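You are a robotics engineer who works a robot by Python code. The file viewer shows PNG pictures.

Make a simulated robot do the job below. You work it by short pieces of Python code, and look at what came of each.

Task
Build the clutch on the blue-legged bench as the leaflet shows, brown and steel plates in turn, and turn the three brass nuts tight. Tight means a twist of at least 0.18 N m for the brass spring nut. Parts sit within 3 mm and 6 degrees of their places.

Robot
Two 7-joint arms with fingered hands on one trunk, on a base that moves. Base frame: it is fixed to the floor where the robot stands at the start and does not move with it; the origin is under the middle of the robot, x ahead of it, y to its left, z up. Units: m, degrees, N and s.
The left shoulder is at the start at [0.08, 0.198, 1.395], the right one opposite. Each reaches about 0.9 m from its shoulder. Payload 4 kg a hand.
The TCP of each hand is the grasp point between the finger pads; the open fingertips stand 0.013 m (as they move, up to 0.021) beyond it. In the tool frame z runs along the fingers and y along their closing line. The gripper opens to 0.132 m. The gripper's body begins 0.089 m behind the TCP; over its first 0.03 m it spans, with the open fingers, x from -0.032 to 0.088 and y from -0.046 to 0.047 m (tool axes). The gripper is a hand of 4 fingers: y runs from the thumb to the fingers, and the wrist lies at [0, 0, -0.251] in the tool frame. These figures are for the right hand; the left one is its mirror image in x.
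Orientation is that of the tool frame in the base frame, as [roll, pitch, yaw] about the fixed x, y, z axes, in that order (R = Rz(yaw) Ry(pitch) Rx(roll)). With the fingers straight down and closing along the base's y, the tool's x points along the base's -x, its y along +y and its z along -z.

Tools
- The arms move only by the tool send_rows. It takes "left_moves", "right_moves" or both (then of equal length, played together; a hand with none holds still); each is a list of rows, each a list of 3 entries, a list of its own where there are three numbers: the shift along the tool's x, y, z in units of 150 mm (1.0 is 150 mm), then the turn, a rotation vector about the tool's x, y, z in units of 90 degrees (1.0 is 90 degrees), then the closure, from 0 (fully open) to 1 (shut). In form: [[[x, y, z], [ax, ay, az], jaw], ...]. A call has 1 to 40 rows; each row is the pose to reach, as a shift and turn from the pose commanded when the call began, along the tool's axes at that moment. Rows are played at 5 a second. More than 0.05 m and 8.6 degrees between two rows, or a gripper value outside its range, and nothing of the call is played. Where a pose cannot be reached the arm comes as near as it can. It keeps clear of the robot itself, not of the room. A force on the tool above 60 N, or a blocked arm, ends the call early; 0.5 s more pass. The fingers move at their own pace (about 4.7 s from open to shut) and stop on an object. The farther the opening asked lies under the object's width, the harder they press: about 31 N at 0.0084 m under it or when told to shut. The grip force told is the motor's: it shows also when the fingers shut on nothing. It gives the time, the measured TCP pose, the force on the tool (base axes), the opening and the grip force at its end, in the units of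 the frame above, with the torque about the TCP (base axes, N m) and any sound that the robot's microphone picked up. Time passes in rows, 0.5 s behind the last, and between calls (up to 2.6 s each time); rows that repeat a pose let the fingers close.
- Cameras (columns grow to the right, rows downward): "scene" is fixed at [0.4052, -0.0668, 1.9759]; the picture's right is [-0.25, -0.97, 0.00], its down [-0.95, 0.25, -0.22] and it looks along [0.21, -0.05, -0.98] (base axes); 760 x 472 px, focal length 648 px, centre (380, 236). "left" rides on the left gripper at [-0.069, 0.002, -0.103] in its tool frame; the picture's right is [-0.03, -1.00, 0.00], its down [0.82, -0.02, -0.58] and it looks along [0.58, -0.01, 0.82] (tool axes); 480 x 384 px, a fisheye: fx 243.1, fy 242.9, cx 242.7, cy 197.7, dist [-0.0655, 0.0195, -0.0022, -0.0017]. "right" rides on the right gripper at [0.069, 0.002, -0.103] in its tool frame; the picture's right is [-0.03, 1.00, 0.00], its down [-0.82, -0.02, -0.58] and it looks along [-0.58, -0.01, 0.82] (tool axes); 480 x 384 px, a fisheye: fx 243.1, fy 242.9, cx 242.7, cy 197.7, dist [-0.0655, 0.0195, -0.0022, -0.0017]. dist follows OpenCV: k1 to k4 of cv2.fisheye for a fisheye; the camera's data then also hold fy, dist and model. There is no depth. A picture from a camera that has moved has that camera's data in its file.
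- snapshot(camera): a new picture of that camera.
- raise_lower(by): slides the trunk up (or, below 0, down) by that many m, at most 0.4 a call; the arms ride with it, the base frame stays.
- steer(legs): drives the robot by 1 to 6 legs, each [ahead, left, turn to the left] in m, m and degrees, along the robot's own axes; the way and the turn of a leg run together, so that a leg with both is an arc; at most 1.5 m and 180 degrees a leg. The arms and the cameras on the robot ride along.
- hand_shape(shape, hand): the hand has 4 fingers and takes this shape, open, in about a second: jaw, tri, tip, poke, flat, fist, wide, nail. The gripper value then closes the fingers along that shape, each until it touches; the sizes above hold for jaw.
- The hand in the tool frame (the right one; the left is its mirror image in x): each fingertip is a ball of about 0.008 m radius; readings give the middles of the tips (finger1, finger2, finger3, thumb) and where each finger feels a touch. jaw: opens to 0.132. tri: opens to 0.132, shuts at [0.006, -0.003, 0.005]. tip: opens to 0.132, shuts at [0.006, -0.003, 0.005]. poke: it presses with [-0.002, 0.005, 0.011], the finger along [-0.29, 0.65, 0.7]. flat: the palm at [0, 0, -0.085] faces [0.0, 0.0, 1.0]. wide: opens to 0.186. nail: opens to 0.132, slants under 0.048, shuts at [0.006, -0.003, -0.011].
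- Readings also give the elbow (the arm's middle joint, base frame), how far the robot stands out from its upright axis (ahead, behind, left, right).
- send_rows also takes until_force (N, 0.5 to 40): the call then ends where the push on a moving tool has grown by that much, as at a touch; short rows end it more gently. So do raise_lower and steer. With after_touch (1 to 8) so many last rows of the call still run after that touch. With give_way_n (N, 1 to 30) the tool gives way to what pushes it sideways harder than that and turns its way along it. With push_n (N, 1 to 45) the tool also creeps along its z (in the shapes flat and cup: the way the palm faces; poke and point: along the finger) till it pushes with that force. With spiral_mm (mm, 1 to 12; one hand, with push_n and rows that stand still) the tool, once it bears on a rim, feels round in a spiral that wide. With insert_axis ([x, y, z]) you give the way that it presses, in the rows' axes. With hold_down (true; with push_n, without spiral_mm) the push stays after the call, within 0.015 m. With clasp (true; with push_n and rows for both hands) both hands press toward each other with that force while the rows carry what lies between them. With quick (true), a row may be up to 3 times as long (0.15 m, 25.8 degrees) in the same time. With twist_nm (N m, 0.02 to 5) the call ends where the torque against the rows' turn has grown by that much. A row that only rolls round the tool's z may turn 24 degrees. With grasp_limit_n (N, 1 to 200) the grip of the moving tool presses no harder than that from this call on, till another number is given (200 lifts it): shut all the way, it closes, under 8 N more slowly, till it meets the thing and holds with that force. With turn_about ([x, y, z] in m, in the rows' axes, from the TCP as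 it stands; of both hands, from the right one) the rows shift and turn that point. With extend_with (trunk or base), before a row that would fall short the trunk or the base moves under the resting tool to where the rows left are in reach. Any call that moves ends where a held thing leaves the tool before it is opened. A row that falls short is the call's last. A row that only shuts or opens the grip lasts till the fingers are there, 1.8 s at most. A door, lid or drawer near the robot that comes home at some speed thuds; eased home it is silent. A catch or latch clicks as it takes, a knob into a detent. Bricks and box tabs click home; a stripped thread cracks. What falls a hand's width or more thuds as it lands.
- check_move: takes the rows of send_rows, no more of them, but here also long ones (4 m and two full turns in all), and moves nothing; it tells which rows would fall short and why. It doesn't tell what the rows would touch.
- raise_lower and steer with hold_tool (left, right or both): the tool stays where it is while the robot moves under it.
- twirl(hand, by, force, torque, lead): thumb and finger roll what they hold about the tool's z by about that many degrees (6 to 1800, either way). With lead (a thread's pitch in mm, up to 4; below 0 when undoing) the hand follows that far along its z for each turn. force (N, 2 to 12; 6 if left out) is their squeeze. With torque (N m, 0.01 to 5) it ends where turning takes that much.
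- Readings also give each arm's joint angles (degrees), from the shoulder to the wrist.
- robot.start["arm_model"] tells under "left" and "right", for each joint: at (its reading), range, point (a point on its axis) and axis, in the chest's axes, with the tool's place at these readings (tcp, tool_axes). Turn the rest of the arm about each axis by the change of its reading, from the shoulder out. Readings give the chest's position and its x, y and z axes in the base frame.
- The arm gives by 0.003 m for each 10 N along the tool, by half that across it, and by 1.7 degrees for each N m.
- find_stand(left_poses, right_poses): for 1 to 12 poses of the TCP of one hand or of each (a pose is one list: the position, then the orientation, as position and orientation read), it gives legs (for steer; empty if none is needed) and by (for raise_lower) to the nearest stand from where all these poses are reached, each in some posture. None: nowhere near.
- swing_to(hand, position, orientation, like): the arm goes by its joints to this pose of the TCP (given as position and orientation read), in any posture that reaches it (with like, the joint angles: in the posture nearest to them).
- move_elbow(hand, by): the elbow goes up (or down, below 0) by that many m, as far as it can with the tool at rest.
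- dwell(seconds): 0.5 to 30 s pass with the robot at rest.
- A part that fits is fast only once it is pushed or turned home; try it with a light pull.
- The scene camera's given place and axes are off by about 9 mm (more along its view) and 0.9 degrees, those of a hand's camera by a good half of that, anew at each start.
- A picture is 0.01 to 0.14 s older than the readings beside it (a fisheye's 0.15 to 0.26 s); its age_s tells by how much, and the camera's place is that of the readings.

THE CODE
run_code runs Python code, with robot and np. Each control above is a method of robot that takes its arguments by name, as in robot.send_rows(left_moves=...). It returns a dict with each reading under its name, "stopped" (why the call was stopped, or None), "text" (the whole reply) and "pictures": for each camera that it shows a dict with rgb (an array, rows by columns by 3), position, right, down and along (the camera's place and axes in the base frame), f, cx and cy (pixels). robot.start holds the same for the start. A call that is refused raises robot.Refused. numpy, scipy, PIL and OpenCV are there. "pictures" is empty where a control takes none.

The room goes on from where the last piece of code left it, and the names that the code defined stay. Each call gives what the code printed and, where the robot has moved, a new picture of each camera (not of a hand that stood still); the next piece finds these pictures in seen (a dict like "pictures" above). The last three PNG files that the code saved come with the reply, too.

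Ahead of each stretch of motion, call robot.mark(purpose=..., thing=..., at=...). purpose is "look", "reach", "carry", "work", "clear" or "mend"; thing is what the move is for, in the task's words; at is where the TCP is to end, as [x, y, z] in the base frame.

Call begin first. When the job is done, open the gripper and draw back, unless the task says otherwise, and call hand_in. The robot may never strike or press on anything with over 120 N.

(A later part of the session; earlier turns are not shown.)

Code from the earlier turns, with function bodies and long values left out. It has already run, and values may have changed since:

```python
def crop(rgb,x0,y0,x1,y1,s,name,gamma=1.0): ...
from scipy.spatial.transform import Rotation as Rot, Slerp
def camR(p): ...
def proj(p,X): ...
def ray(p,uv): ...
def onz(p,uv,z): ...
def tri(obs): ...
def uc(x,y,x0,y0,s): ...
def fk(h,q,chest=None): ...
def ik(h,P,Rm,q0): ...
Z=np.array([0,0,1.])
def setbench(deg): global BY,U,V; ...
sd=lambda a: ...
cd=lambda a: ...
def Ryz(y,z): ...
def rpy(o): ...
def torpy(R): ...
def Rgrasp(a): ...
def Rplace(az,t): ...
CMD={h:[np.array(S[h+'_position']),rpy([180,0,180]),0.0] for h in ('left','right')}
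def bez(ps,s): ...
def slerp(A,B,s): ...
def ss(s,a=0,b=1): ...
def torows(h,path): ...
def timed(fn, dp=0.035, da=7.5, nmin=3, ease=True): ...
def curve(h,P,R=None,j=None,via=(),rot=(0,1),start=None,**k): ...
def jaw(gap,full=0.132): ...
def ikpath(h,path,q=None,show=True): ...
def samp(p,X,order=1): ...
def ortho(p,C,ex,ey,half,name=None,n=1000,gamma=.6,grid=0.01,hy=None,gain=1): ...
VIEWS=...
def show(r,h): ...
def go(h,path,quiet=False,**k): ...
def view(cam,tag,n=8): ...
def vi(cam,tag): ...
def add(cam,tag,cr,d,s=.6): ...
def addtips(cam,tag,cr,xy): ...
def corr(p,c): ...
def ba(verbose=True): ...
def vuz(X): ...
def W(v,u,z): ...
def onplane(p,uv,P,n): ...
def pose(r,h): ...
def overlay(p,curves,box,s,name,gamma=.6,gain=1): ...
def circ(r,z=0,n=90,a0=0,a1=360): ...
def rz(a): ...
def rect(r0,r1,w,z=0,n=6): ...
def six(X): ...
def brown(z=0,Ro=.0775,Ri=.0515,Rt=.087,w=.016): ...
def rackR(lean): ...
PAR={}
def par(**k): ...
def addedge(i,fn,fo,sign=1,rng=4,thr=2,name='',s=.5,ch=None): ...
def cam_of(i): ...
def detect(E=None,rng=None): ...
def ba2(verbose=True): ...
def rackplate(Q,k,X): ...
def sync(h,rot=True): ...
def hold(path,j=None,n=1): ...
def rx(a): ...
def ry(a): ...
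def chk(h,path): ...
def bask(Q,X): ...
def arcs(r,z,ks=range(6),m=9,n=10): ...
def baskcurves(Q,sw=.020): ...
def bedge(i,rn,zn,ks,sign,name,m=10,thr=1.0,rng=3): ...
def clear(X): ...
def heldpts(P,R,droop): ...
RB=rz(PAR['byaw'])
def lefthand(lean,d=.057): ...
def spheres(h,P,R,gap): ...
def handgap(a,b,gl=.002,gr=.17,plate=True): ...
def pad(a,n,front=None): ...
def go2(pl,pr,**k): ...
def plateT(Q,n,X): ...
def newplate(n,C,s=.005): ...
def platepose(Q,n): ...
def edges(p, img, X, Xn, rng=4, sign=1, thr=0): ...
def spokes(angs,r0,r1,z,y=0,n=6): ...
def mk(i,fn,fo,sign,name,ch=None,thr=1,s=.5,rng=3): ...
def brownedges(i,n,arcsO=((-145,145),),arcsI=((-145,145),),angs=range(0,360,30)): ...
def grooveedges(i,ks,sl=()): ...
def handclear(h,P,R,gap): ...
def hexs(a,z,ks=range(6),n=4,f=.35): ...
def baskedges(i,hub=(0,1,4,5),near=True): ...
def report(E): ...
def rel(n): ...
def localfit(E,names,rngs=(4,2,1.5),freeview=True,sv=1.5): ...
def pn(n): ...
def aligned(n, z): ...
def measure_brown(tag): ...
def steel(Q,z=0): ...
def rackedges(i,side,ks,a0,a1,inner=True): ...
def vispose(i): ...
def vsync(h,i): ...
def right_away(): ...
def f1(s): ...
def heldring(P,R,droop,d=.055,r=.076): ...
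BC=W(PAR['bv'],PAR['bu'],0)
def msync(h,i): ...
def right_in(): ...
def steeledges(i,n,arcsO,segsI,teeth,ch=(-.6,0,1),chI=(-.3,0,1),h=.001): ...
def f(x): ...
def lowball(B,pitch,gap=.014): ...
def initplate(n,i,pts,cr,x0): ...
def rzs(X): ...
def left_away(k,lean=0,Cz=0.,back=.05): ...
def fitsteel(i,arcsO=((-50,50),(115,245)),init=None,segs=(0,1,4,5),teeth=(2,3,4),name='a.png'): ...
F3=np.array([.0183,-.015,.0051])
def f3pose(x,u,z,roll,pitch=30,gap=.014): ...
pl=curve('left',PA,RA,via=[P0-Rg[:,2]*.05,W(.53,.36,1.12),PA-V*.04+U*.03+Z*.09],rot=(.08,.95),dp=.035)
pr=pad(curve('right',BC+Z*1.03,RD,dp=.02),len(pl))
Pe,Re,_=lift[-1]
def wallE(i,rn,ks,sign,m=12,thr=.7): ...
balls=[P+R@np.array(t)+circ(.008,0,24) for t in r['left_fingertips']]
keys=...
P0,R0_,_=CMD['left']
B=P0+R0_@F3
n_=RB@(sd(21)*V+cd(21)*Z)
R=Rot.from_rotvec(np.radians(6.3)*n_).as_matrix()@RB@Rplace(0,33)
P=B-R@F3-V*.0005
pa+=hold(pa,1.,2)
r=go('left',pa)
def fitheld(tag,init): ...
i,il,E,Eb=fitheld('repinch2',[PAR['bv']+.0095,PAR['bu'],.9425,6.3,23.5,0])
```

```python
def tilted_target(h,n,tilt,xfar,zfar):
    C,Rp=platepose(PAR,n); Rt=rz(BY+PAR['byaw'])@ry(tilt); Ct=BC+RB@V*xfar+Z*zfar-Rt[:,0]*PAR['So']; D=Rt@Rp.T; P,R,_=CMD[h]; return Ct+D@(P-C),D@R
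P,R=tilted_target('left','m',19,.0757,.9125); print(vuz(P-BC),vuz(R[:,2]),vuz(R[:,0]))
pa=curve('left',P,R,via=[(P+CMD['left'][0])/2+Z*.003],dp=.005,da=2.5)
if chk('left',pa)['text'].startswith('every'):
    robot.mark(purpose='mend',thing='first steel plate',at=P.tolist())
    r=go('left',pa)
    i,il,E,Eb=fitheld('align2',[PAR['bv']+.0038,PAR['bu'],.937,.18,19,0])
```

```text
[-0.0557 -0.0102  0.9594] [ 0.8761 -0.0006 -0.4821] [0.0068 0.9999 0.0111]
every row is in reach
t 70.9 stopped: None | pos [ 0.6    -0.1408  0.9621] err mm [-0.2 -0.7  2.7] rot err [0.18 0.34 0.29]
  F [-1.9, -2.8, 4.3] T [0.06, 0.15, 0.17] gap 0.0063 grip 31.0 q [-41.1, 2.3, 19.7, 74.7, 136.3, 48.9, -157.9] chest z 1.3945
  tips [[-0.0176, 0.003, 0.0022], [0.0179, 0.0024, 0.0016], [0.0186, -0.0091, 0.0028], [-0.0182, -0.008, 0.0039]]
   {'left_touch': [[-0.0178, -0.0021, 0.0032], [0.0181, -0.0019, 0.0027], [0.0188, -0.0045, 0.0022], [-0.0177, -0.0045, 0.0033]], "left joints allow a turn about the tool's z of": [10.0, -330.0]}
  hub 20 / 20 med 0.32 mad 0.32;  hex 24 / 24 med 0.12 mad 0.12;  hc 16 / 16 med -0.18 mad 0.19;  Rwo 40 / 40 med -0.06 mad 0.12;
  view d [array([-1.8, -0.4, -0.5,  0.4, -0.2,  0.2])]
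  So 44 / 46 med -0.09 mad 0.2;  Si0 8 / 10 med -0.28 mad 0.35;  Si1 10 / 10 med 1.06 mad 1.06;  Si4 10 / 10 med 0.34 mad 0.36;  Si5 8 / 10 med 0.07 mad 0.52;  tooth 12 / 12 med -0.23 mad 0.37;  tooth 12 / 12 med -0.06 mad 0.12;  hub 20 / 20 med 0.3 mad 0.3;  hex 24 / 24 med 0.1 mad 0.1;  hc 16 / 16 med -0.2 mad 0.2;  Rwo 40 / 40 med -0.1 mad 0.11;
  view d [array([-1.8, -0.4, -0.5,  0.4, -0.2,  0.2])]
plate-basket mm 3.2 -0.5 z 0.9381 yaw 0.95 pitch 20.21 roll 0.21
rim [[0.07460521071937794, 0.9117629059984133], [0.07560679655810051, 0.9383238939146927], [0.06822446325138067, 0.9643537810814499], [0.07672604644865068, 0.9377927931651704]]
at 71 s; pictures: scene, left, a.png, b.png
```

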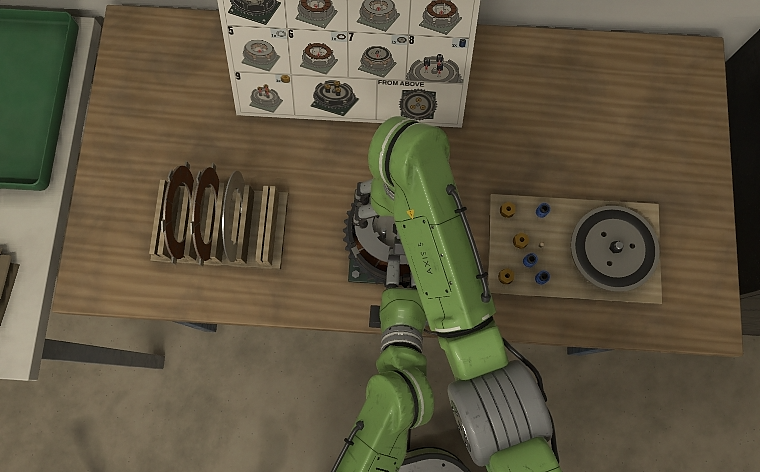

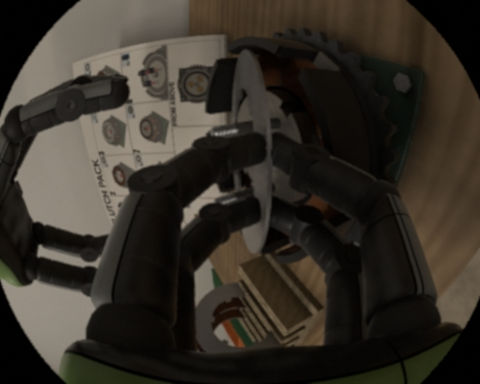

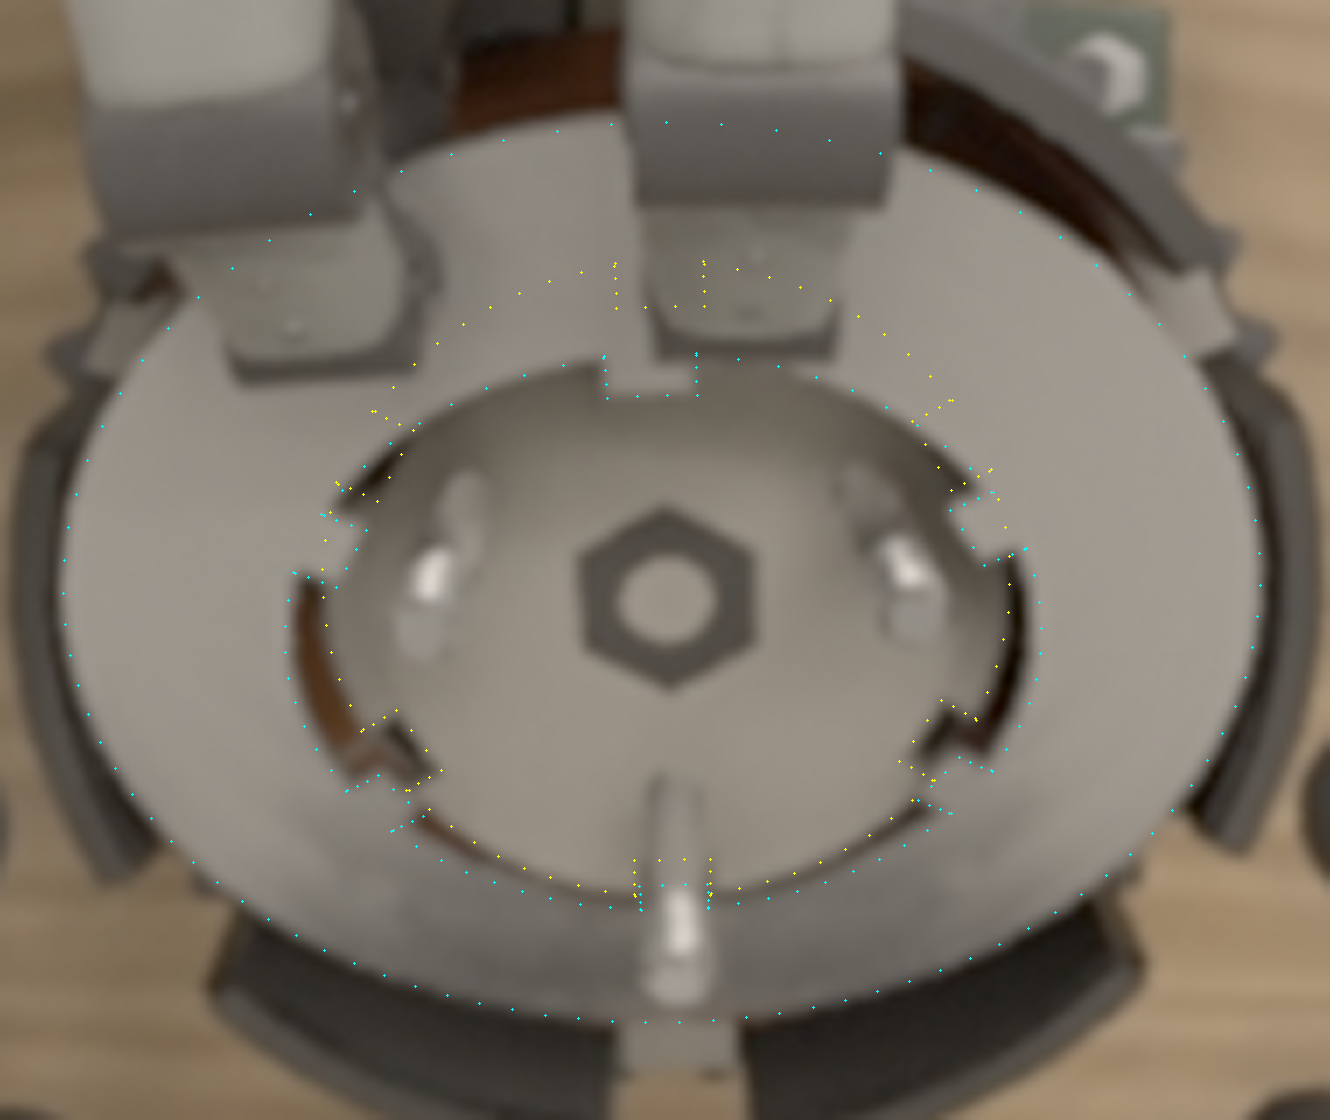

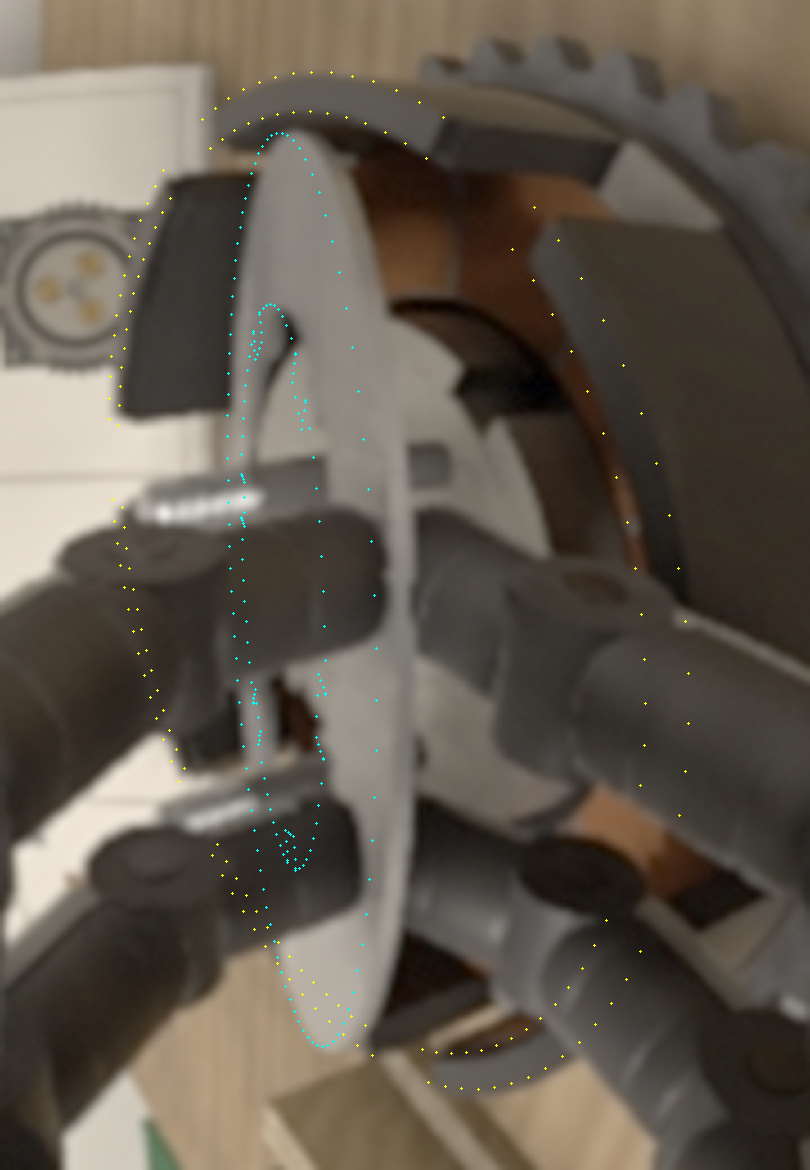

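```python
print(r['right_ft_force'],r['right_position'])
par(ts=(.0022,.0004))
def sil(i,n,fx,fo,sign,name,ch,clean=True,thr=.7):
    # fx: outline in the plate's plane; fo: the same 1 mm away from the metal
    c=cam_of(i)['position']; X=plateT(PAR,n,fx(PAR)); nn=(plateT(PAR,n,fo(PAR))-X)/.001; d=c-X; d/=np.linalg.norm(d,axis=1)[:,None]; vis=(nn*d).sum(1)
    zs=np.where(vis>0,-.5,.5)[:,None]*Z; e=mk(i,lambda Q:plateT(Q,n,fx(Q)+zs*Q['ts']),lambda Q:plateT(Q,n,fo(Q)+zs*Q['ts']),sign,name,ch,thr)
    if clean and vis.mean()>.2: return []
    return [e]
def steeledges2(i,n,arcsO,segs,teeth,clean=True,ch=(0,0,1)):
    E=[]
    for a0,a1 in arcsO:
        N=int((a1-a0)/5)+2; E+=sil(i,n,lambda Q,a0=a0,a1=a1,N=N:circ(Q['So'],0,N,a0,a1),lambda Q,a0=a0,a1=a1,N=N:circ(Q['So']+.001,0,N,a0,a1),-1,'So%d'%a0,ch,False)
    for k in segs: E+=sil(i,n,lambda Q,k=k:arcs(Q['Si'],0,(k,),11),lambda Q,k=k:arcs(Q['Si']-.001,0,(k,),11),-1,'Si%d'%k,(-.4,0,1),clean,.4)
    for k in teeth:
        for sg in (1,-1): E+=sil(i,n,lambda Q,k=k,sg=sg:spokes([60*k],.0433,.0455,0,sg*Q['tw']/2,3),lambda Q,k=k,sg=sg:spokes([60*k],.0433,.0455,0,sg*(Q['tw']/2+.001),3),-1,'t%d%+d'%(k,sg),(-.4,0,1),False,.4)
    return E
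El=steeledges2(il,'m',((-110,-15),(60,120),(185,200)),(),())+[wallE(il,'Rwo',(4,5),1),wallE(il,'Rw',(3,),1),mk(il,lambda Q:bask(Q,circ(Q['Rh'],Q['zh'],8,252,285)),lambda Q:bask(Q,circ(Q['Rh']+.001,Q['zh'],8,252,285)),-1,'hub')]
Er=steeledges2(i,'m',((-120,150),(187,200)),(2,3),(1,2,3,4,5))
par(So=(.0761,.0005),Si=(.0473,.0005),tw=(.0098,.0004))
localfit(Er+Eb+El,pn('m')+['So','Si','ts','tw'],(4,2.5,1.5)); rel('m'); print([round(PAR[k]*1000,2) for k in ('So','Si','ts','tw')])
overlay(cam_of(i),[plateT(PAR,'m',steel(PAR,.001))]+baskcurves(PAR)[2:3],(150,50,340,210),7,'a.png',.6,1.3)
overlay(cam_of(il),[plateT(PAR,'m',steel(PAR,.001))]+baskcurves(PAR)[:3:2],(180,20,360,280),4.5,'b.png',.6,1.5)
def teethrep():
    X=vuz(plateT(PAR,'m',circ(.0445,0,7)[:6])-BC)@rz(PAR['byaw']); print('teeth side offset mm',[round((rz(-60*k)@x)[1]*1e3,2) for k,x in enumerate(X)],'z',X[:,2].round(4),'far edge',vuz(plateT(PAR,'m',np.array([PAR['So'],0,0]))-BC))
teethrep()
```

```text
[-0.5, 0.1, 0.4] [0.6541, -0.1483, 1.0271]
  So-120 54 / 56 med -0.05 mad 0.11;  So187 3 / 4 med 0.09 mad 0.11;  Si2 8 / 10 med 0.0 mad 0.0;  Si3 10 / 10 med 0.1 mad 0.1;  t1+1 3 / 3 med -0.41 mad 0.41;  t1-1 3 / 3 med 0.09 mad 0.11;  t2+1 3 / 3 med 0.08 mad 0.08;  t2-1 3 / 3 med -0.0 mad 0.1;  t3+1 3 / 3 med 0.01 mad 0.01;  t3-1 3 / 3 med 0.0 mad 0.1;  t4+1 3 / 3 med -0.1 mad 0.1;  t4-1 3 / 3 med -0.03 mad 0.03;  t5+1 3 / 3 med 0.59 mad 0.59;  t5-1 3 / 3 med 0.19 mad 0.19;  hub 20 / 20 med 0.3 mad 0.3;  hex 24 / 24 med 0.11 mad 0.11;  hc 16 / 16 med -0.2 mad 0.21;  Rwo 40 / 40 med 0.0 mad 0.11;  So-110 21 / 21 med -0.08 mad 0.14;  So60 7 / 14 med 0.01 mad 0.01;  So185 3 / 5 med 0.5 mad 0.5;  Rwo 13 / 20 med -0.08 mad 0.16;  Rw 4 / 10 med -0.14 mad 0.14;  hub 5 / 8 med 0.11 mad 0.12;
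  view d [array([-0.9, -0.2, -0.1,  0.3, -0.1, -0.5]), array([-1.9, -0.3, -0.4,  0.8,  0. ,  0.6])]
plate-basket mm 3.15 -0.72 z 0.9385 yaw 1.19 pitch 20.21 roll 0.62
[np.float64(76.34), np.float64(46.96), np.float64(0.67), np.float64(9.59)]
teeth side offset mm [np.float64(0.14), np.float64(-1.11), np.float64(-2.76), np.float64(1.6), np.float64(5.06), np.float64(1.96)] z [0.9232 0.9312 0.9466 0.9539 0.9458 0.9305] far edge [0.0748 0.001  0.9122]
at 71 s; pictures: a.png, b.png
```

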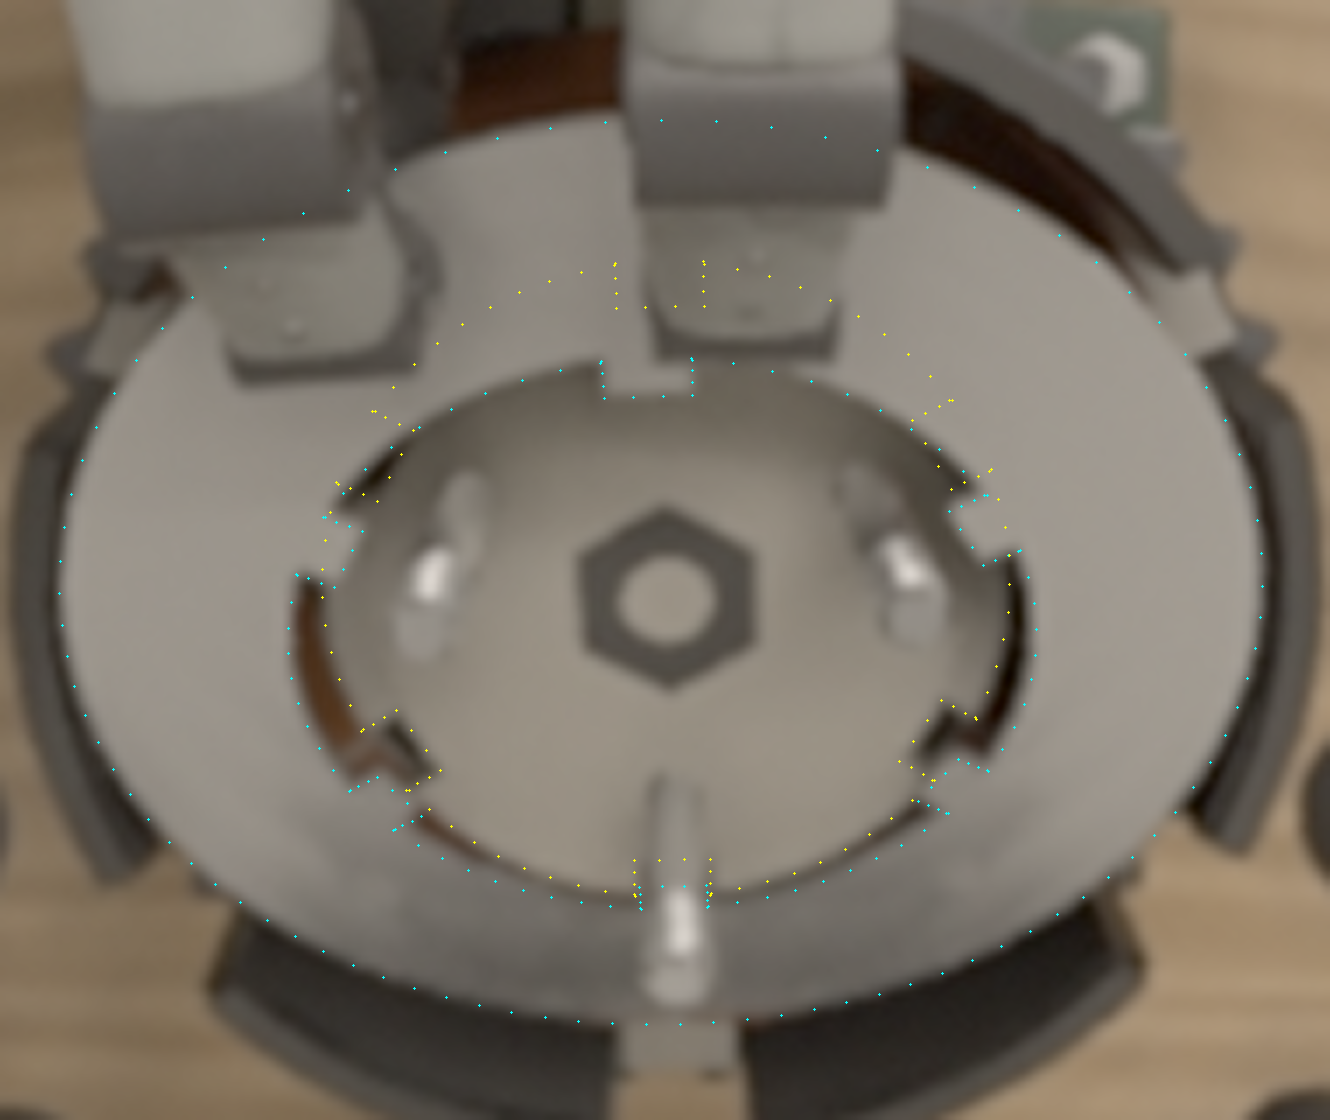

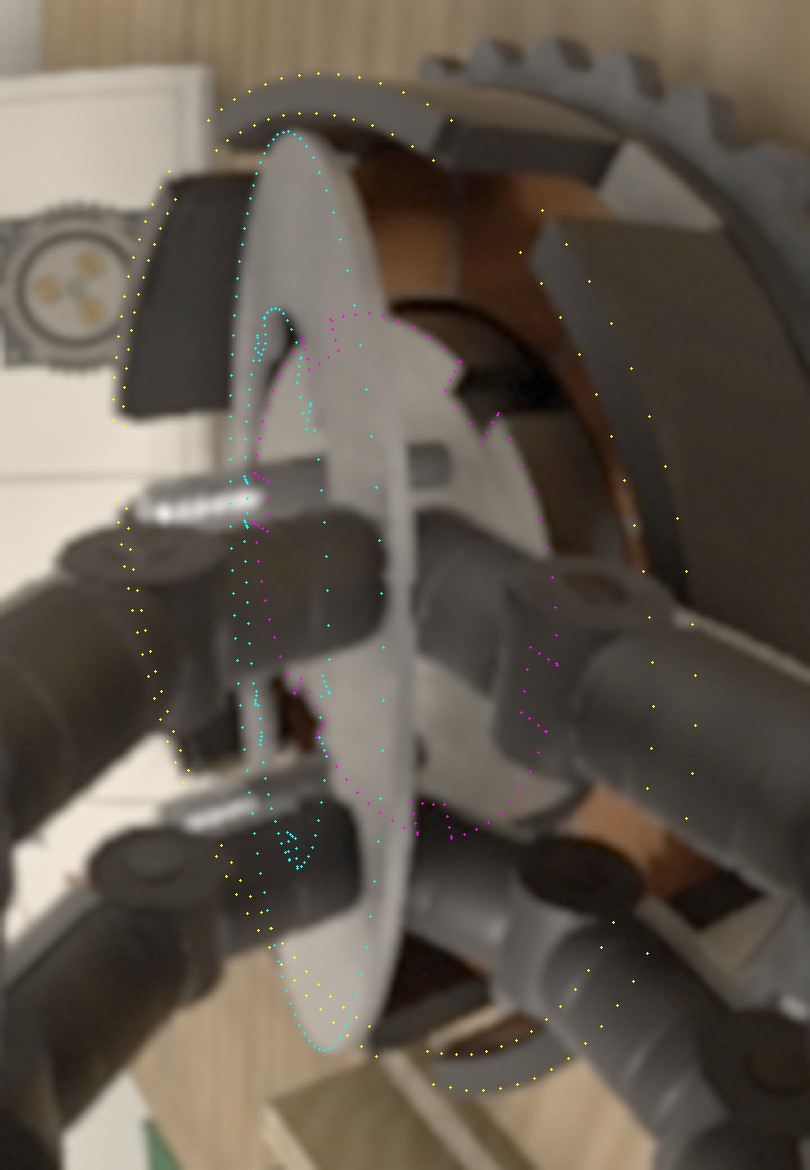

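```python
par(So=(.0762,.0005),Si=(.0470,.0005),tw=(.0096,.0004),ts=(.0026,.0001))
vsync('left',il); P0,R0_,_=CMD['left']; print(vuz(P0-BC))
FE=plateT(PAR,'m',np.array([.0445,0,0])); D=rz(-1.0)
P=FE+D@(P0-FE)+V*.0010+Z*.002-U*.0001
r=go('left',curve('left',P,D@R0_,dp=.003))
def fitheld(tag,arcsR=((-120,150),(187,200)),teeth=(1,2,3,4,5)):
    view('left',tag); view('right',tag); il=vi('left',tag); i=vi('right',tag)
    Eb=baskedges(i,hub=(),near=False)+[wallE(i,'Rwo',(0,1,4,5),1)]; localfit(Eb,[],(3,1.5))
    for k,s_ in zip(pn('m'),[.004]*3+[4]*3): par(**{k:(PAR[k],s_)})
    localfit(steeledges2(i,'m',arcsR,(2,3),teeth)+Eb,pn('m'),(5,3,2,1.5)); rel('m'); teethrep()
    overlay(cam_of(i),[plateT(PAR,'m',steel(PAR,.0013))]+baskcurves(PAR)[2:3],(150,50,340,210),7,'a.png',.6,1.3)
    return i,il
i,il=fitheld('align2b')
```

```text
[-0.0558 -0.0106  0.9622]
t 71.6 stopped: None | pos [ 0.6012 -0.1403  0.9632] err mm [-0.1 -1.2 -1. ] rot err [-0.25 -0.38 -0.15]
  F [-1.7, -3.0, 2.4] T [0.02, 0.14, 0.11] gap 0.0063 grip 30.7 q [-40.5, 1.7, 19.9, 75.2, 138.2, 47.8, -159.5] chest z 1.3953
  tips [[-0.0176, 0.003, 0.0022], [0.0179, 0.0024, 0.0016], [0.0186, -0.0091, 0.0028], [-0.0182, -0.008, 0.0039]]
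   {'left_touch': [[-0.0176, -0.0022, 0.0028], [0.0178, -0.002, 0.0028], [0.0181, -0.0043, 0.0019], [-0.0179, -0.0033, 0.0033]], "left joints allow a turn about the tool's z of": [10.0, -330.0]}
  hex 24 / 24 med 0.05 mad 0.08;  hc 16 / 16 med -0.1 mad 0.1;  Rwo 40 / 40 med 0.01 mad 0.09;
  view d [array([-1.2, -0. , -0.7,  0.6, -0.3,  0. ])]
  So-120 54 / 56 med -0.01 mad 0.11;  So187 3 / 4 med 0.62 mad 0.62;  Si2 8 / 10 med 0.09 mad 0.09;  Si3 10 / 10 med 0.23 mad 0.23;  t1+1 3 / 3 med 0.6 mad 0.6;  t1-1 3 / 3 med 0.3 mad 0.3;  t2+1 2 / 3 med 1.22 mad 1.22;  t2-1 3 / 3 med 0.28 mad 0.28;  t3+1 3 / 3 med 0.3 mad 0.3;  t3-1 3 / 3 med 0.29 mad 0.29;  t4+1 3 / 3 med 0.08 mad 0.08;  t4-1 2 / 3 med 1.37 mad 1.37;  t5+1 3 / 3 med 0.79 mad 0.79;  t5-1 3 / 3 med 1.01 mad 1.01;  hex 24 / 24 med 0.1 mad 0.1;  hc 16 / 16 med -0.1 mad 0.1;  Rwo 40 / 40 med 0.0 mad 0.1;
  view d [array([-1.2, -0. , -0.7,  0.7, -0.3,  0.1])]
plate-basket mm 3.07 -0.83 z 0.9379 yaw 0.24 pitch 20.37 roll 0.36
teeth side offset mm [np.float64(-0.66), np.float64(-1.76), np.float64(-3.34), np.float64(1.01), np.float64(4.39), np.float64(1.14)] z [0.9224 0.9304 0.9459 0.9534 0.9454 0.9299] far edge [ 0.0745 -0.0003  0.9114]
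at 72 s; pictures: scene, a.png
```

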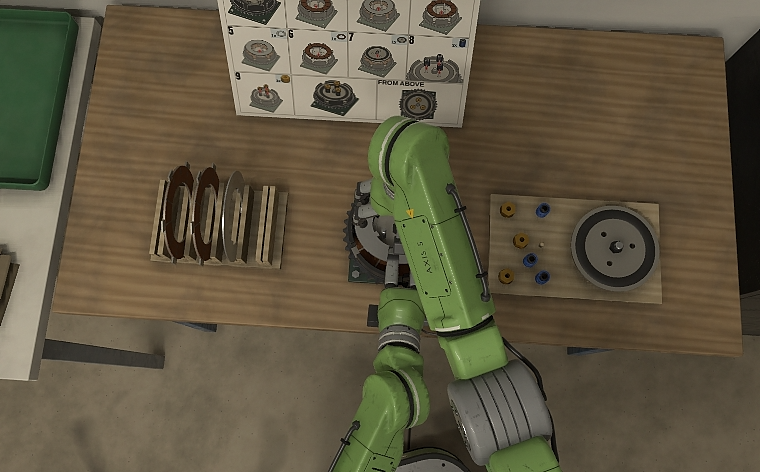

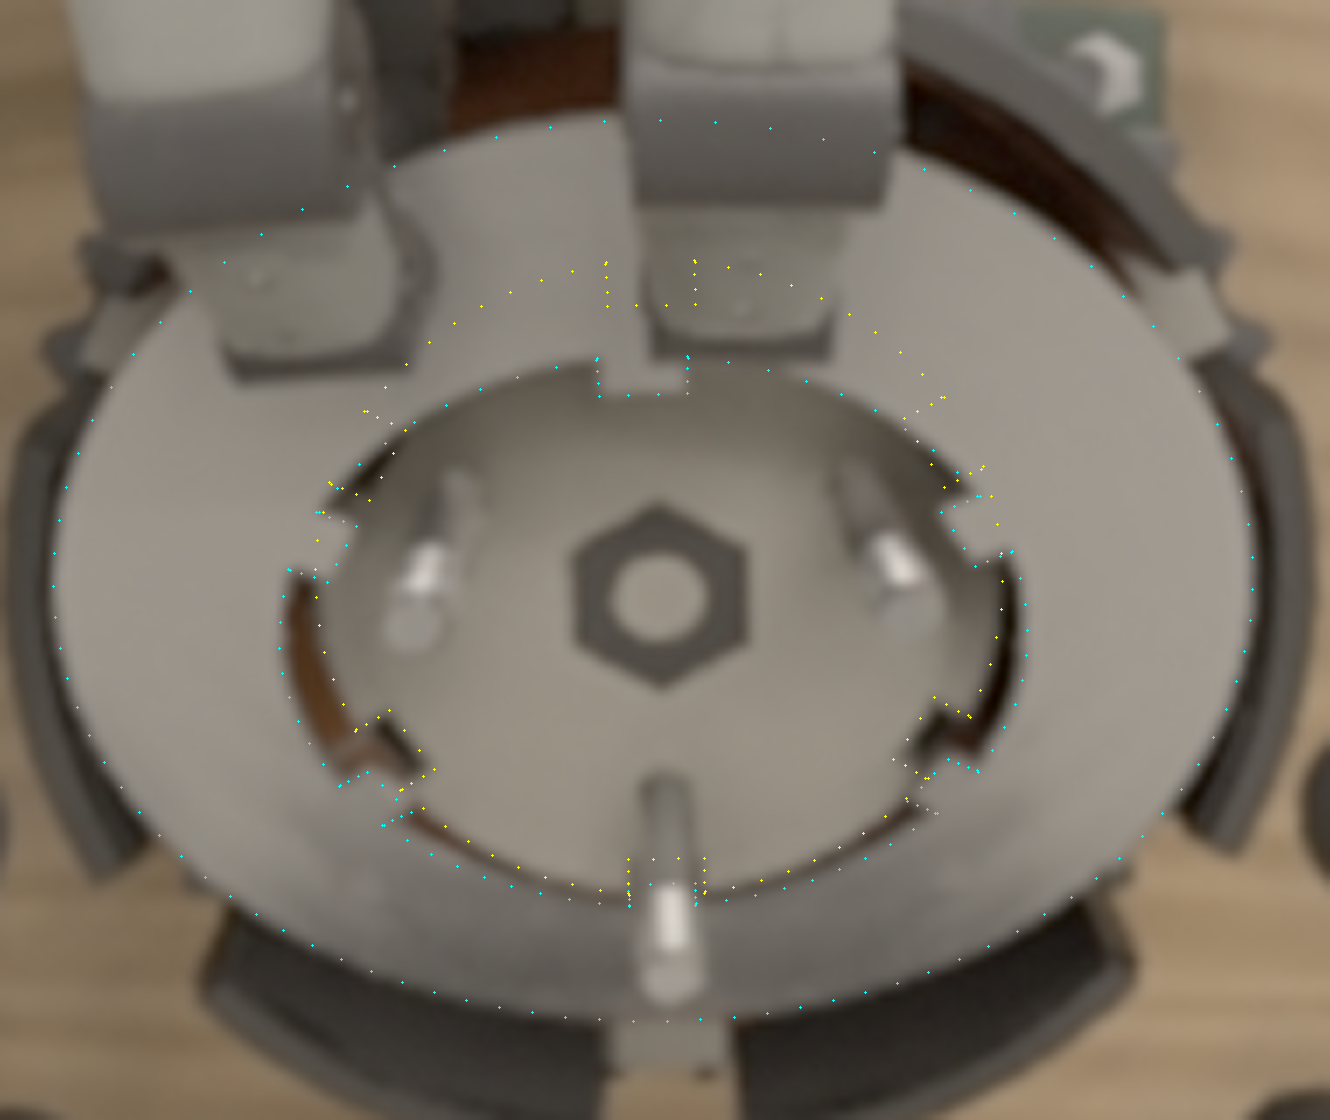

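```python
P0,R0_,_=CMD['left']; PN=np.array([0,-.003,.003]); B=P0+R0_@PN; R=R0_@rx(4)
r=go('left',curve('left',B+Z*.002+V*.0007+U*.0002-R@PN,R,dp=.003,da=2))
i,il=fitheld('align2c')
```

```text
t 72.8 stopped: None | pos [ 0.6016 -0.139   0.9643] err mm [-0.7  0.2 -2. ] rot err [ 0.23 -0.55 -0.25]
  F [0.6, -0.5, 0.6] T [-0.1, -0.13, -0.01] gap 0.0063 grip 31.2 q [-39.9, 2.3, 22.1, 74.5, 140.9, 53.9, -166.0] chest z 1.3944
  tips [[-0.0178, 0.0032, 0.0016], [0.0179, 0.0024, 0.0016], [0.0186, -0.0091, 0.0028], [-0.0182, -0.008, 0.0039]]
   {'left_touch': [[-0.0188, -0.0024, 0.0041], [0.0179, -0.0022, 0.0047], [0.0181, -0.0036, 0.0024], [-0.0179, -0.005, 0.0032]], "left joints allow a turn about the tool's z of": [10.0, -340.0]}
  hex 24 / 24 med 0.11 mad 0.11;  hc 16 / 16 med -0.05 mad 0.09;  Rwo 40 / 40 med 0.01 mad 0.1;
  view d [array([-0.5,  0.4, -1.6, -0. , -0.3,  0. ])]
  So-120 54 / 56 med -0.03 mad 0.11;  So187 4 / 4 med 0.99 mad 0.99;  Si2 8 / 10 med 0.1 mad 0.19;  Si3 10 / 10 med 0.11 mad 0.15;  t1+1 3 / 3 med 0.52 mad 0.52;  t1-1 3 / 3 med 0.58 mad 0.58;  t2+1 2 / 3 med 1.2 mad 1.2;  t2-1 3 / 3 med 0.35 mad 0.35;  t3+1 3 / 3 med -0.02 mad 0.02;  t3-1 0 / 3;  t4+1 3 / 3 med -0.08 mad 0.08;  t4-1 0 / 3;  t5+1 3 / 3 med 0.54 mad 0.54;  t5-1 1 / 3 med 1.57 mad 1.57;  hex 24 / 24 med 0.11 mad 0.11;  hc 16 / 16 med -0.05 mad 0.09;  Rwo 40 / 40 med 0.0 mad 0.1;
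  view d [array([-0.5,  0.4, -1.6, -0. , -0.3,  0. ])]
plate-basket mm 3.15 1.02 z 0.9384 yaw -1.52 pitch 20.72 roll 0.17
teeth side offset mm [np.float64(-0.09), np.float64(-2.17), np.float64(-5.68), np.float64(-2.12), np.float64(2.27), np.float64(0.8)] z [0.9226 0.9306 0.9464 0.9541 0.9461 0.9304] far edge [ 0.0744 -0.0006  0.9114]
at 73 s; pictures: scene, left, a.png
```

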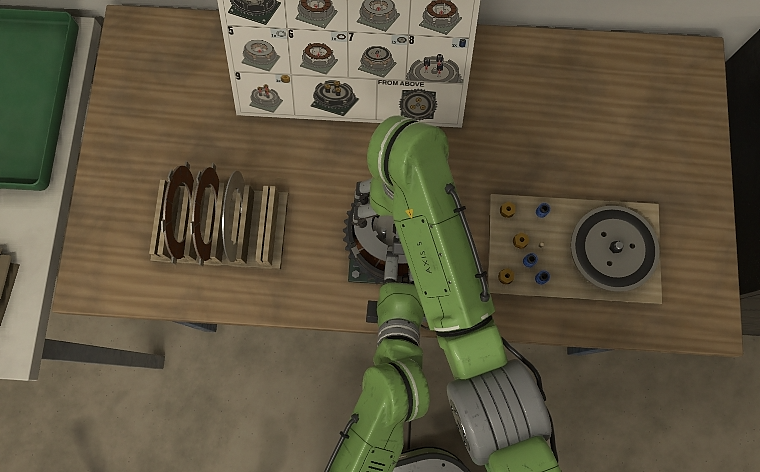

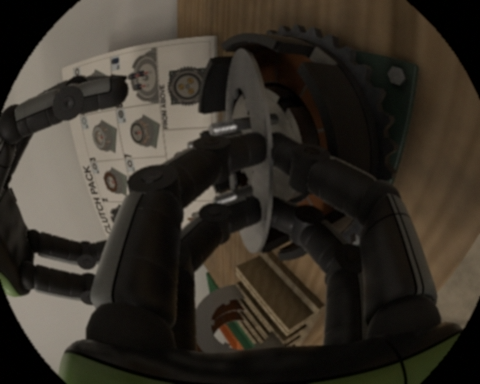

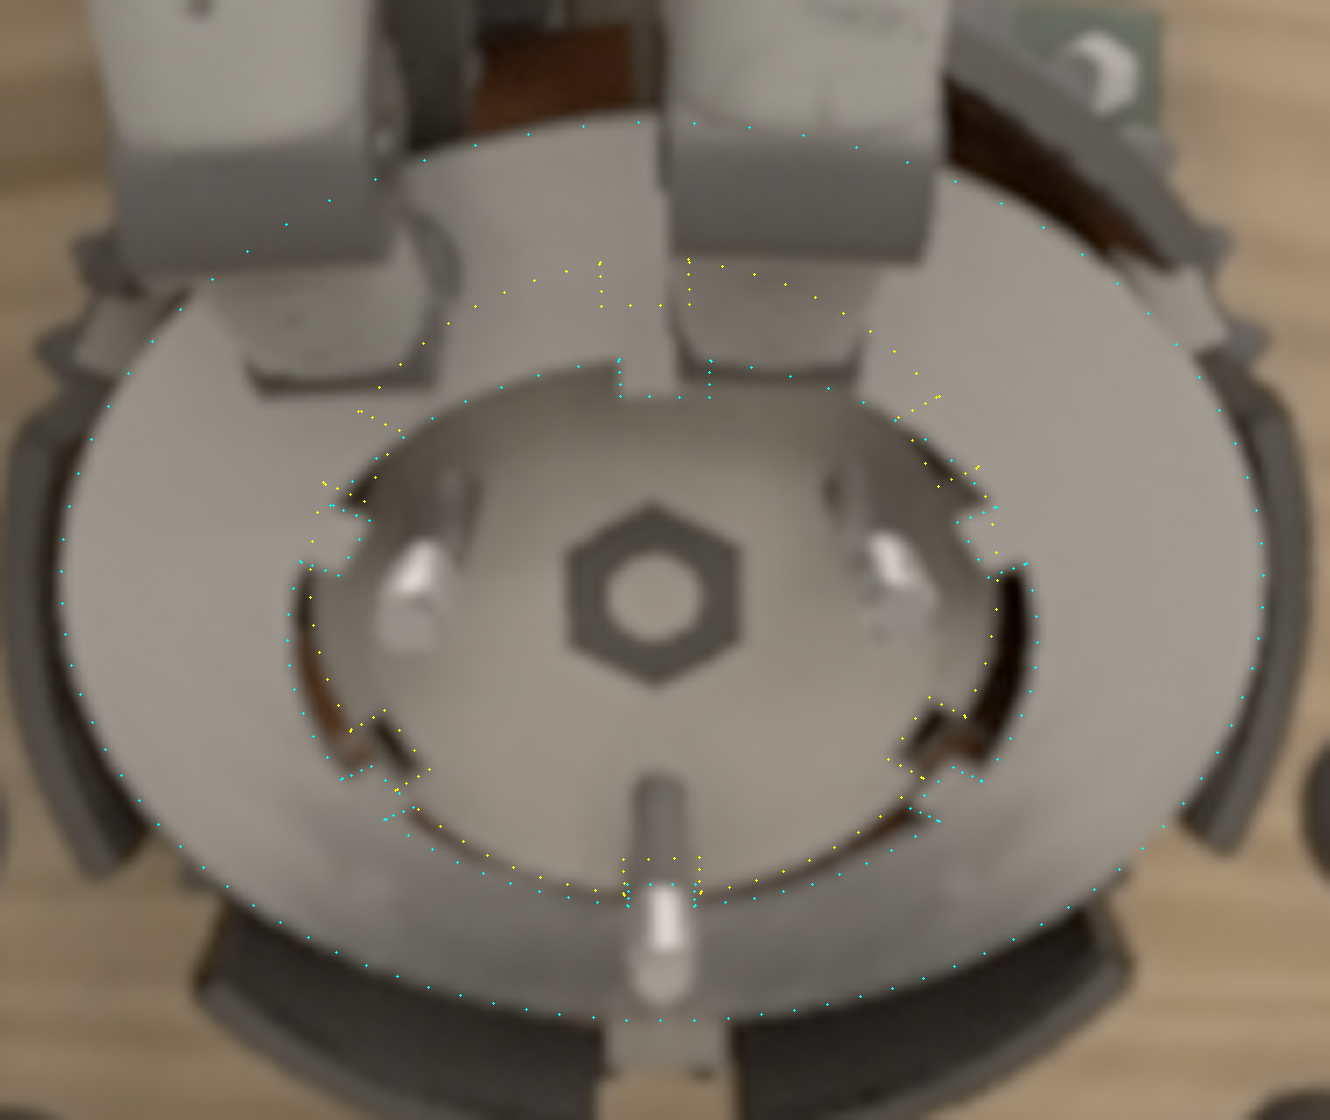

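```python
P0,R0_,_=CMD['left']; FE=plateT(PAR,'m',np.array([.0445,0,0])); D=rz(1.45)
pa=curve('left',FE+D@(P0-FE)+V*.0005+Z*.0005,D@R0_,dp=.003); pa+=hold(pa,None,1); pa+=hold(pa,jaw(.012),1)
r=go('left',pa)
PAR['mu']-=.001; PAR['myaw']=.2
i,il=fitheld('open2',arcsR=((-120,150),))
```

```text
t 74.5 stopped: None | pos [ 0.6022 -0.1411  0.9636] err mm [-0.   0.7 -3.2] rot err [ 0.3  -0.03 -0.4 ]
  F [-1.1, 0.9, -0.9] T [-0.03, -0.01, -0.02] gap 0.0123 grip 0.2 q [-40.8, 3.3, 21.9, 73.7, 138.6, 55.4, -163.9] chest z 1.3944
  tips [[-0.0178, 0.0043, 0.0033], [0.0179, 0.0046, 0.0026], [0.018, -0.0127, 0.003], [-0.0176, -0.0114, 0.0042]]
   {'left_mean force': [-0.23, 0.25, -0.69], 'left_touch': [None, None, [0.0189, -0.006, 0.0024], [-0.0177, -0.0051, 0.002]], 'right_mean force': [-0.14, 0.36, -0.3], "left joints allow a turn about the tool's z of": [10.0, -330.0]}
  hex 24 / 24 med 0.05 mad 0.1;  hc 16 / 16 med -0.15 mad 0.15;  Rwo 40 / 40 med 0.01 mad 0.11;
  view d [array([-0.7,  0.3, -1.5, -0.1, -0.3, -0. ])]
  So-120 54 / 56 med -0.02 mad 0.11;  Si2 7 / 10 med -0.03 mad 0.13;  Si3 10 / 10 med 0.14 mad 0.15;  t1+1 3 / 3 med 0.41 mad 0.41;  t1-1 3 / 3 med 0.29 mad 0.29;  t2+1 2 / 3 med 1.19 mad 1.19;  t2-1 3 / 3 med 0.37 mad 0.37;  t3+1 3 / 3 med 0.08 mad 0.08;  t3-1 0 / 3;  t4+1 3 / 3 med -0.07 mad 0.07;  t4-1 1 / 3 med 1.47 mad 1.47;  t5+1 3 / 3 med 0.55 mad 0.55;  t5-1 3 / 3 med 1.15 mad 1.15;  hex 24 / 24 med 0.05 mad 0.1;  hc 16 / 16 med -0.15 mad 0.15;  Rwo 40 / 40 med 0.0 mad 0.1;
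  view d [array([-0.6,  0.3, -1.5, -0.1, -0.4, -0. ])]
plate-basket mm 5.24 -1.23 z 0.9381 yaw 0.04 pitch 20.49 roll -0.14
teeth side offset mm [np.float64(-1.22), np.float64(-3.88), np.float64(-5.07), np.float64(1.28), np.float64(6.44), np.float64(2.75)] z [0.9225 0.9302 0.9458 0.9536 0.9459 0.9304] far edge [ 0.0766 -0.001   0.9114]
at 75 s; pictures: scene, left, a.png
```

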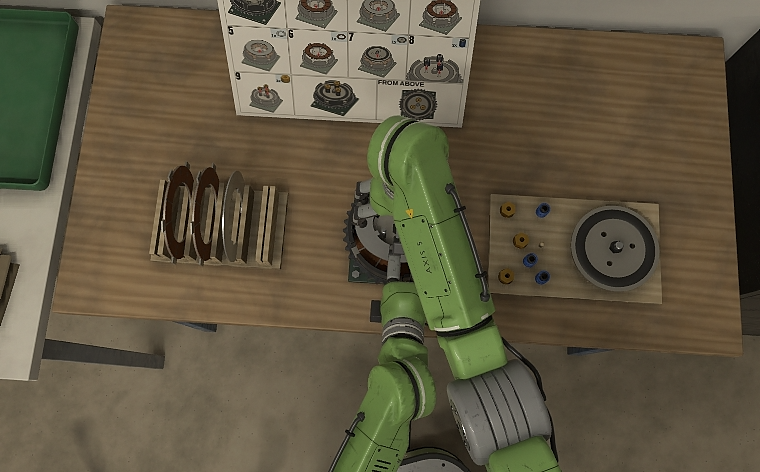

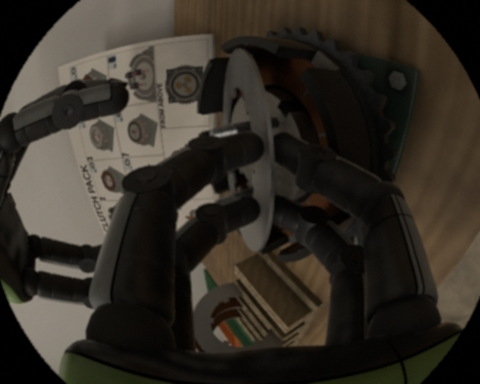

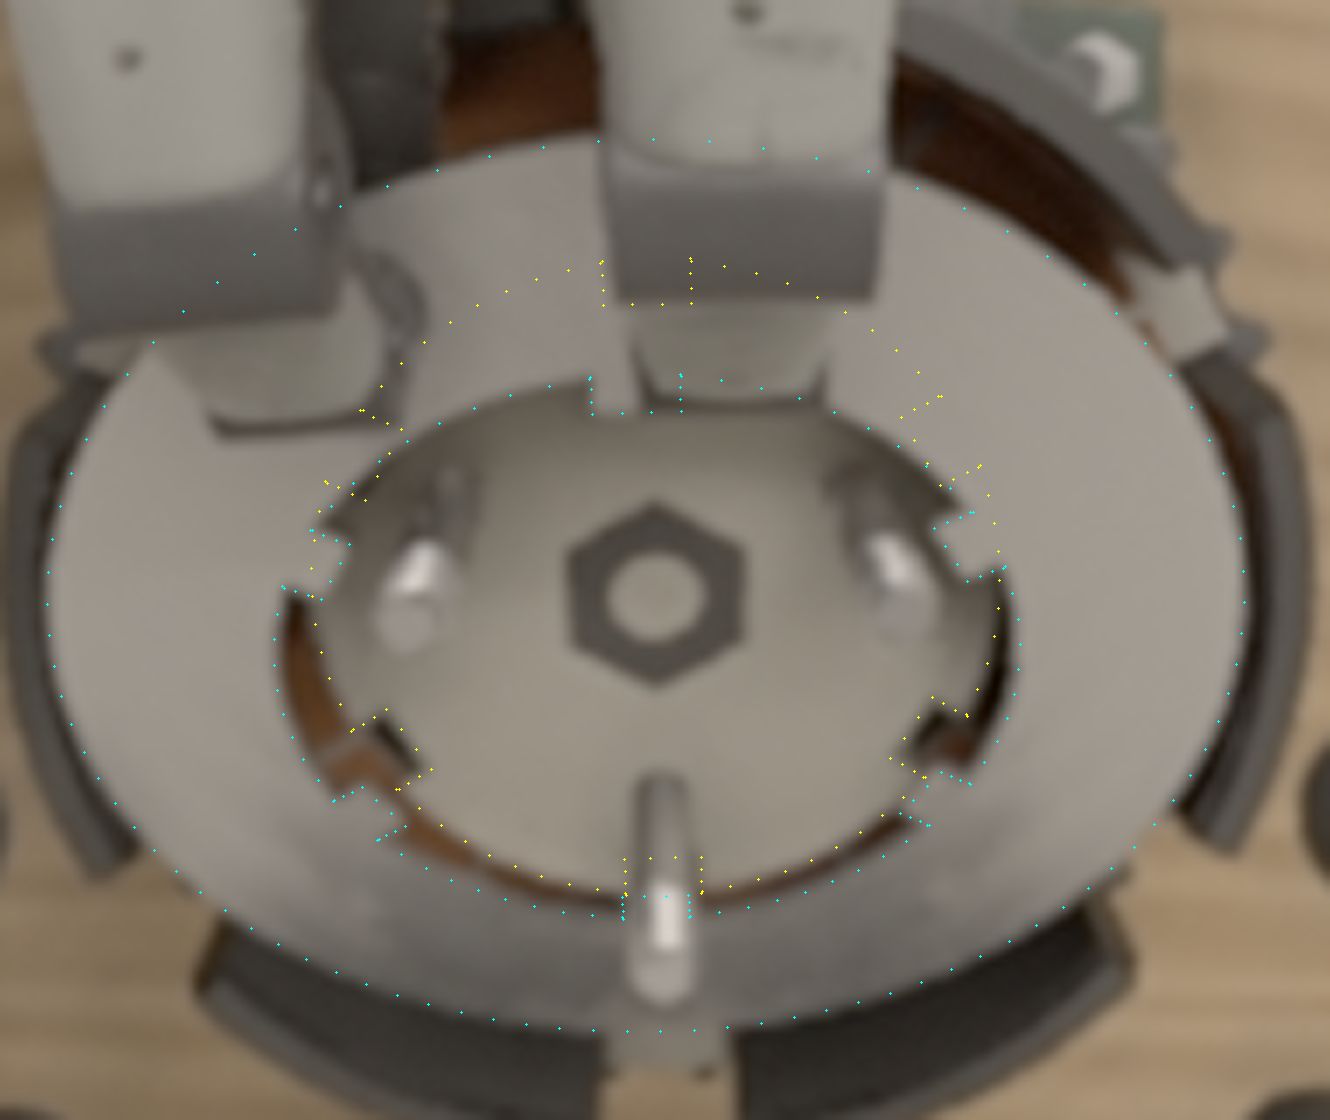

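```python
P0,R0_,_=CMD['left']
r=go('left',curve('left',P0-V*.005+U*.0013,via=[P0-V*.001+U*.001],dp=.002))
PAR['mu']+=.0008; PAR['mv']-=.001
i,il=fitheld('drag2',arcsR=((-120,150),))
```

```text
t 75.7 stopped: None | pos [ 0.5986 -0.1382  0.9646] err mm [ 0.7  0.9 -2.2] rot err [ 0.3  -0.03 -0.4 ]
  F [0.0, 0.2, -1.6] T [-0.03, -0.01, 0.03] gap 0.0109 grip 0.0 q [-40.9, 2.2, 22.3, 74.7, 138.6, 55.8, -164.1] chest z 1.3944
  tips [[-0.0177, 0.0058, 0.0027], [0.0179, 0.0046, 0.0026], [0.0184, -0.0113, 0.0027], [-0.0185, -0.0107, 0.0043]]
   {'left_touch': [[-0.0195, -0.0007, 0.0048], [0.0179, -0.0018, 0.0038], [0.0191, -0.0047, 0.002], [-0.0179, -0.0033, 0.0018]], "left joints allow a turn about the tool's z of": [10.0, -330.0]}
  hex 24 / 24 med 0.1 mad 0.1;  hc 16 / 16 med -0.1 mad 0.1;  Rwo 40 / 40 med 0.01 mad 0.1;
  view d [array([-0.5,  0.3, -1.8, -0. , -0.3, -0. ])]
  So-120 54 / 56 med -0.01 mad 0.13;  Si2 8 / 10 med 0.09 mad 0.18;  Si3 10 / 10 med -0.03 mad 0.08;  t1+1 3 / 3 med 0.69 mad 0.69;  t1-1 3 / 3 med 0.31 mad 0.31;  t2+1 1 / 3 med 1.43 mad 1.43;  t2-1 3 / 3 med 0.27 mad 0.27;  t3+1 3 / 3 med 0.15 mad 0.15;  t3-1 2 / 3 med 0.44 mad 0.44;  t4+1 3 / 3 med -0.11 mad 0.11;  t4-1 0 / 3;  t5+1 3 / 3 med 0.62 mad 0.62;  t5-1 2 / 3 med 1.43 mad 1.43;  hex 24 / 24 med 0.1 mad 0.1;  hc 16 / 16 med -0.1 mad 0.1;  Rwo 40 / 40 med -0.01 mad 0.1;
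  view d [array([-0.5,  0.3, -1.7, -0.1, -0.3, -0. ])]
plate-basket mm 1.81 -0.8 z 0.9385 yaw -0.49 pitch 20.75 roll -0.22
teeth side offset mm [np.float64(-1.16), np.float64(-1.05), np.float64(-2.74), np.float64(0.45), np.float64(2.89), np.float64(-0.41)] z [0.9227 0.9305 0.9462 0.9543 0.9465 0.9308] far edge [ 0.0731 -0.0012  0.9115]
at 76 s; pictures: scene, left, a.png
```

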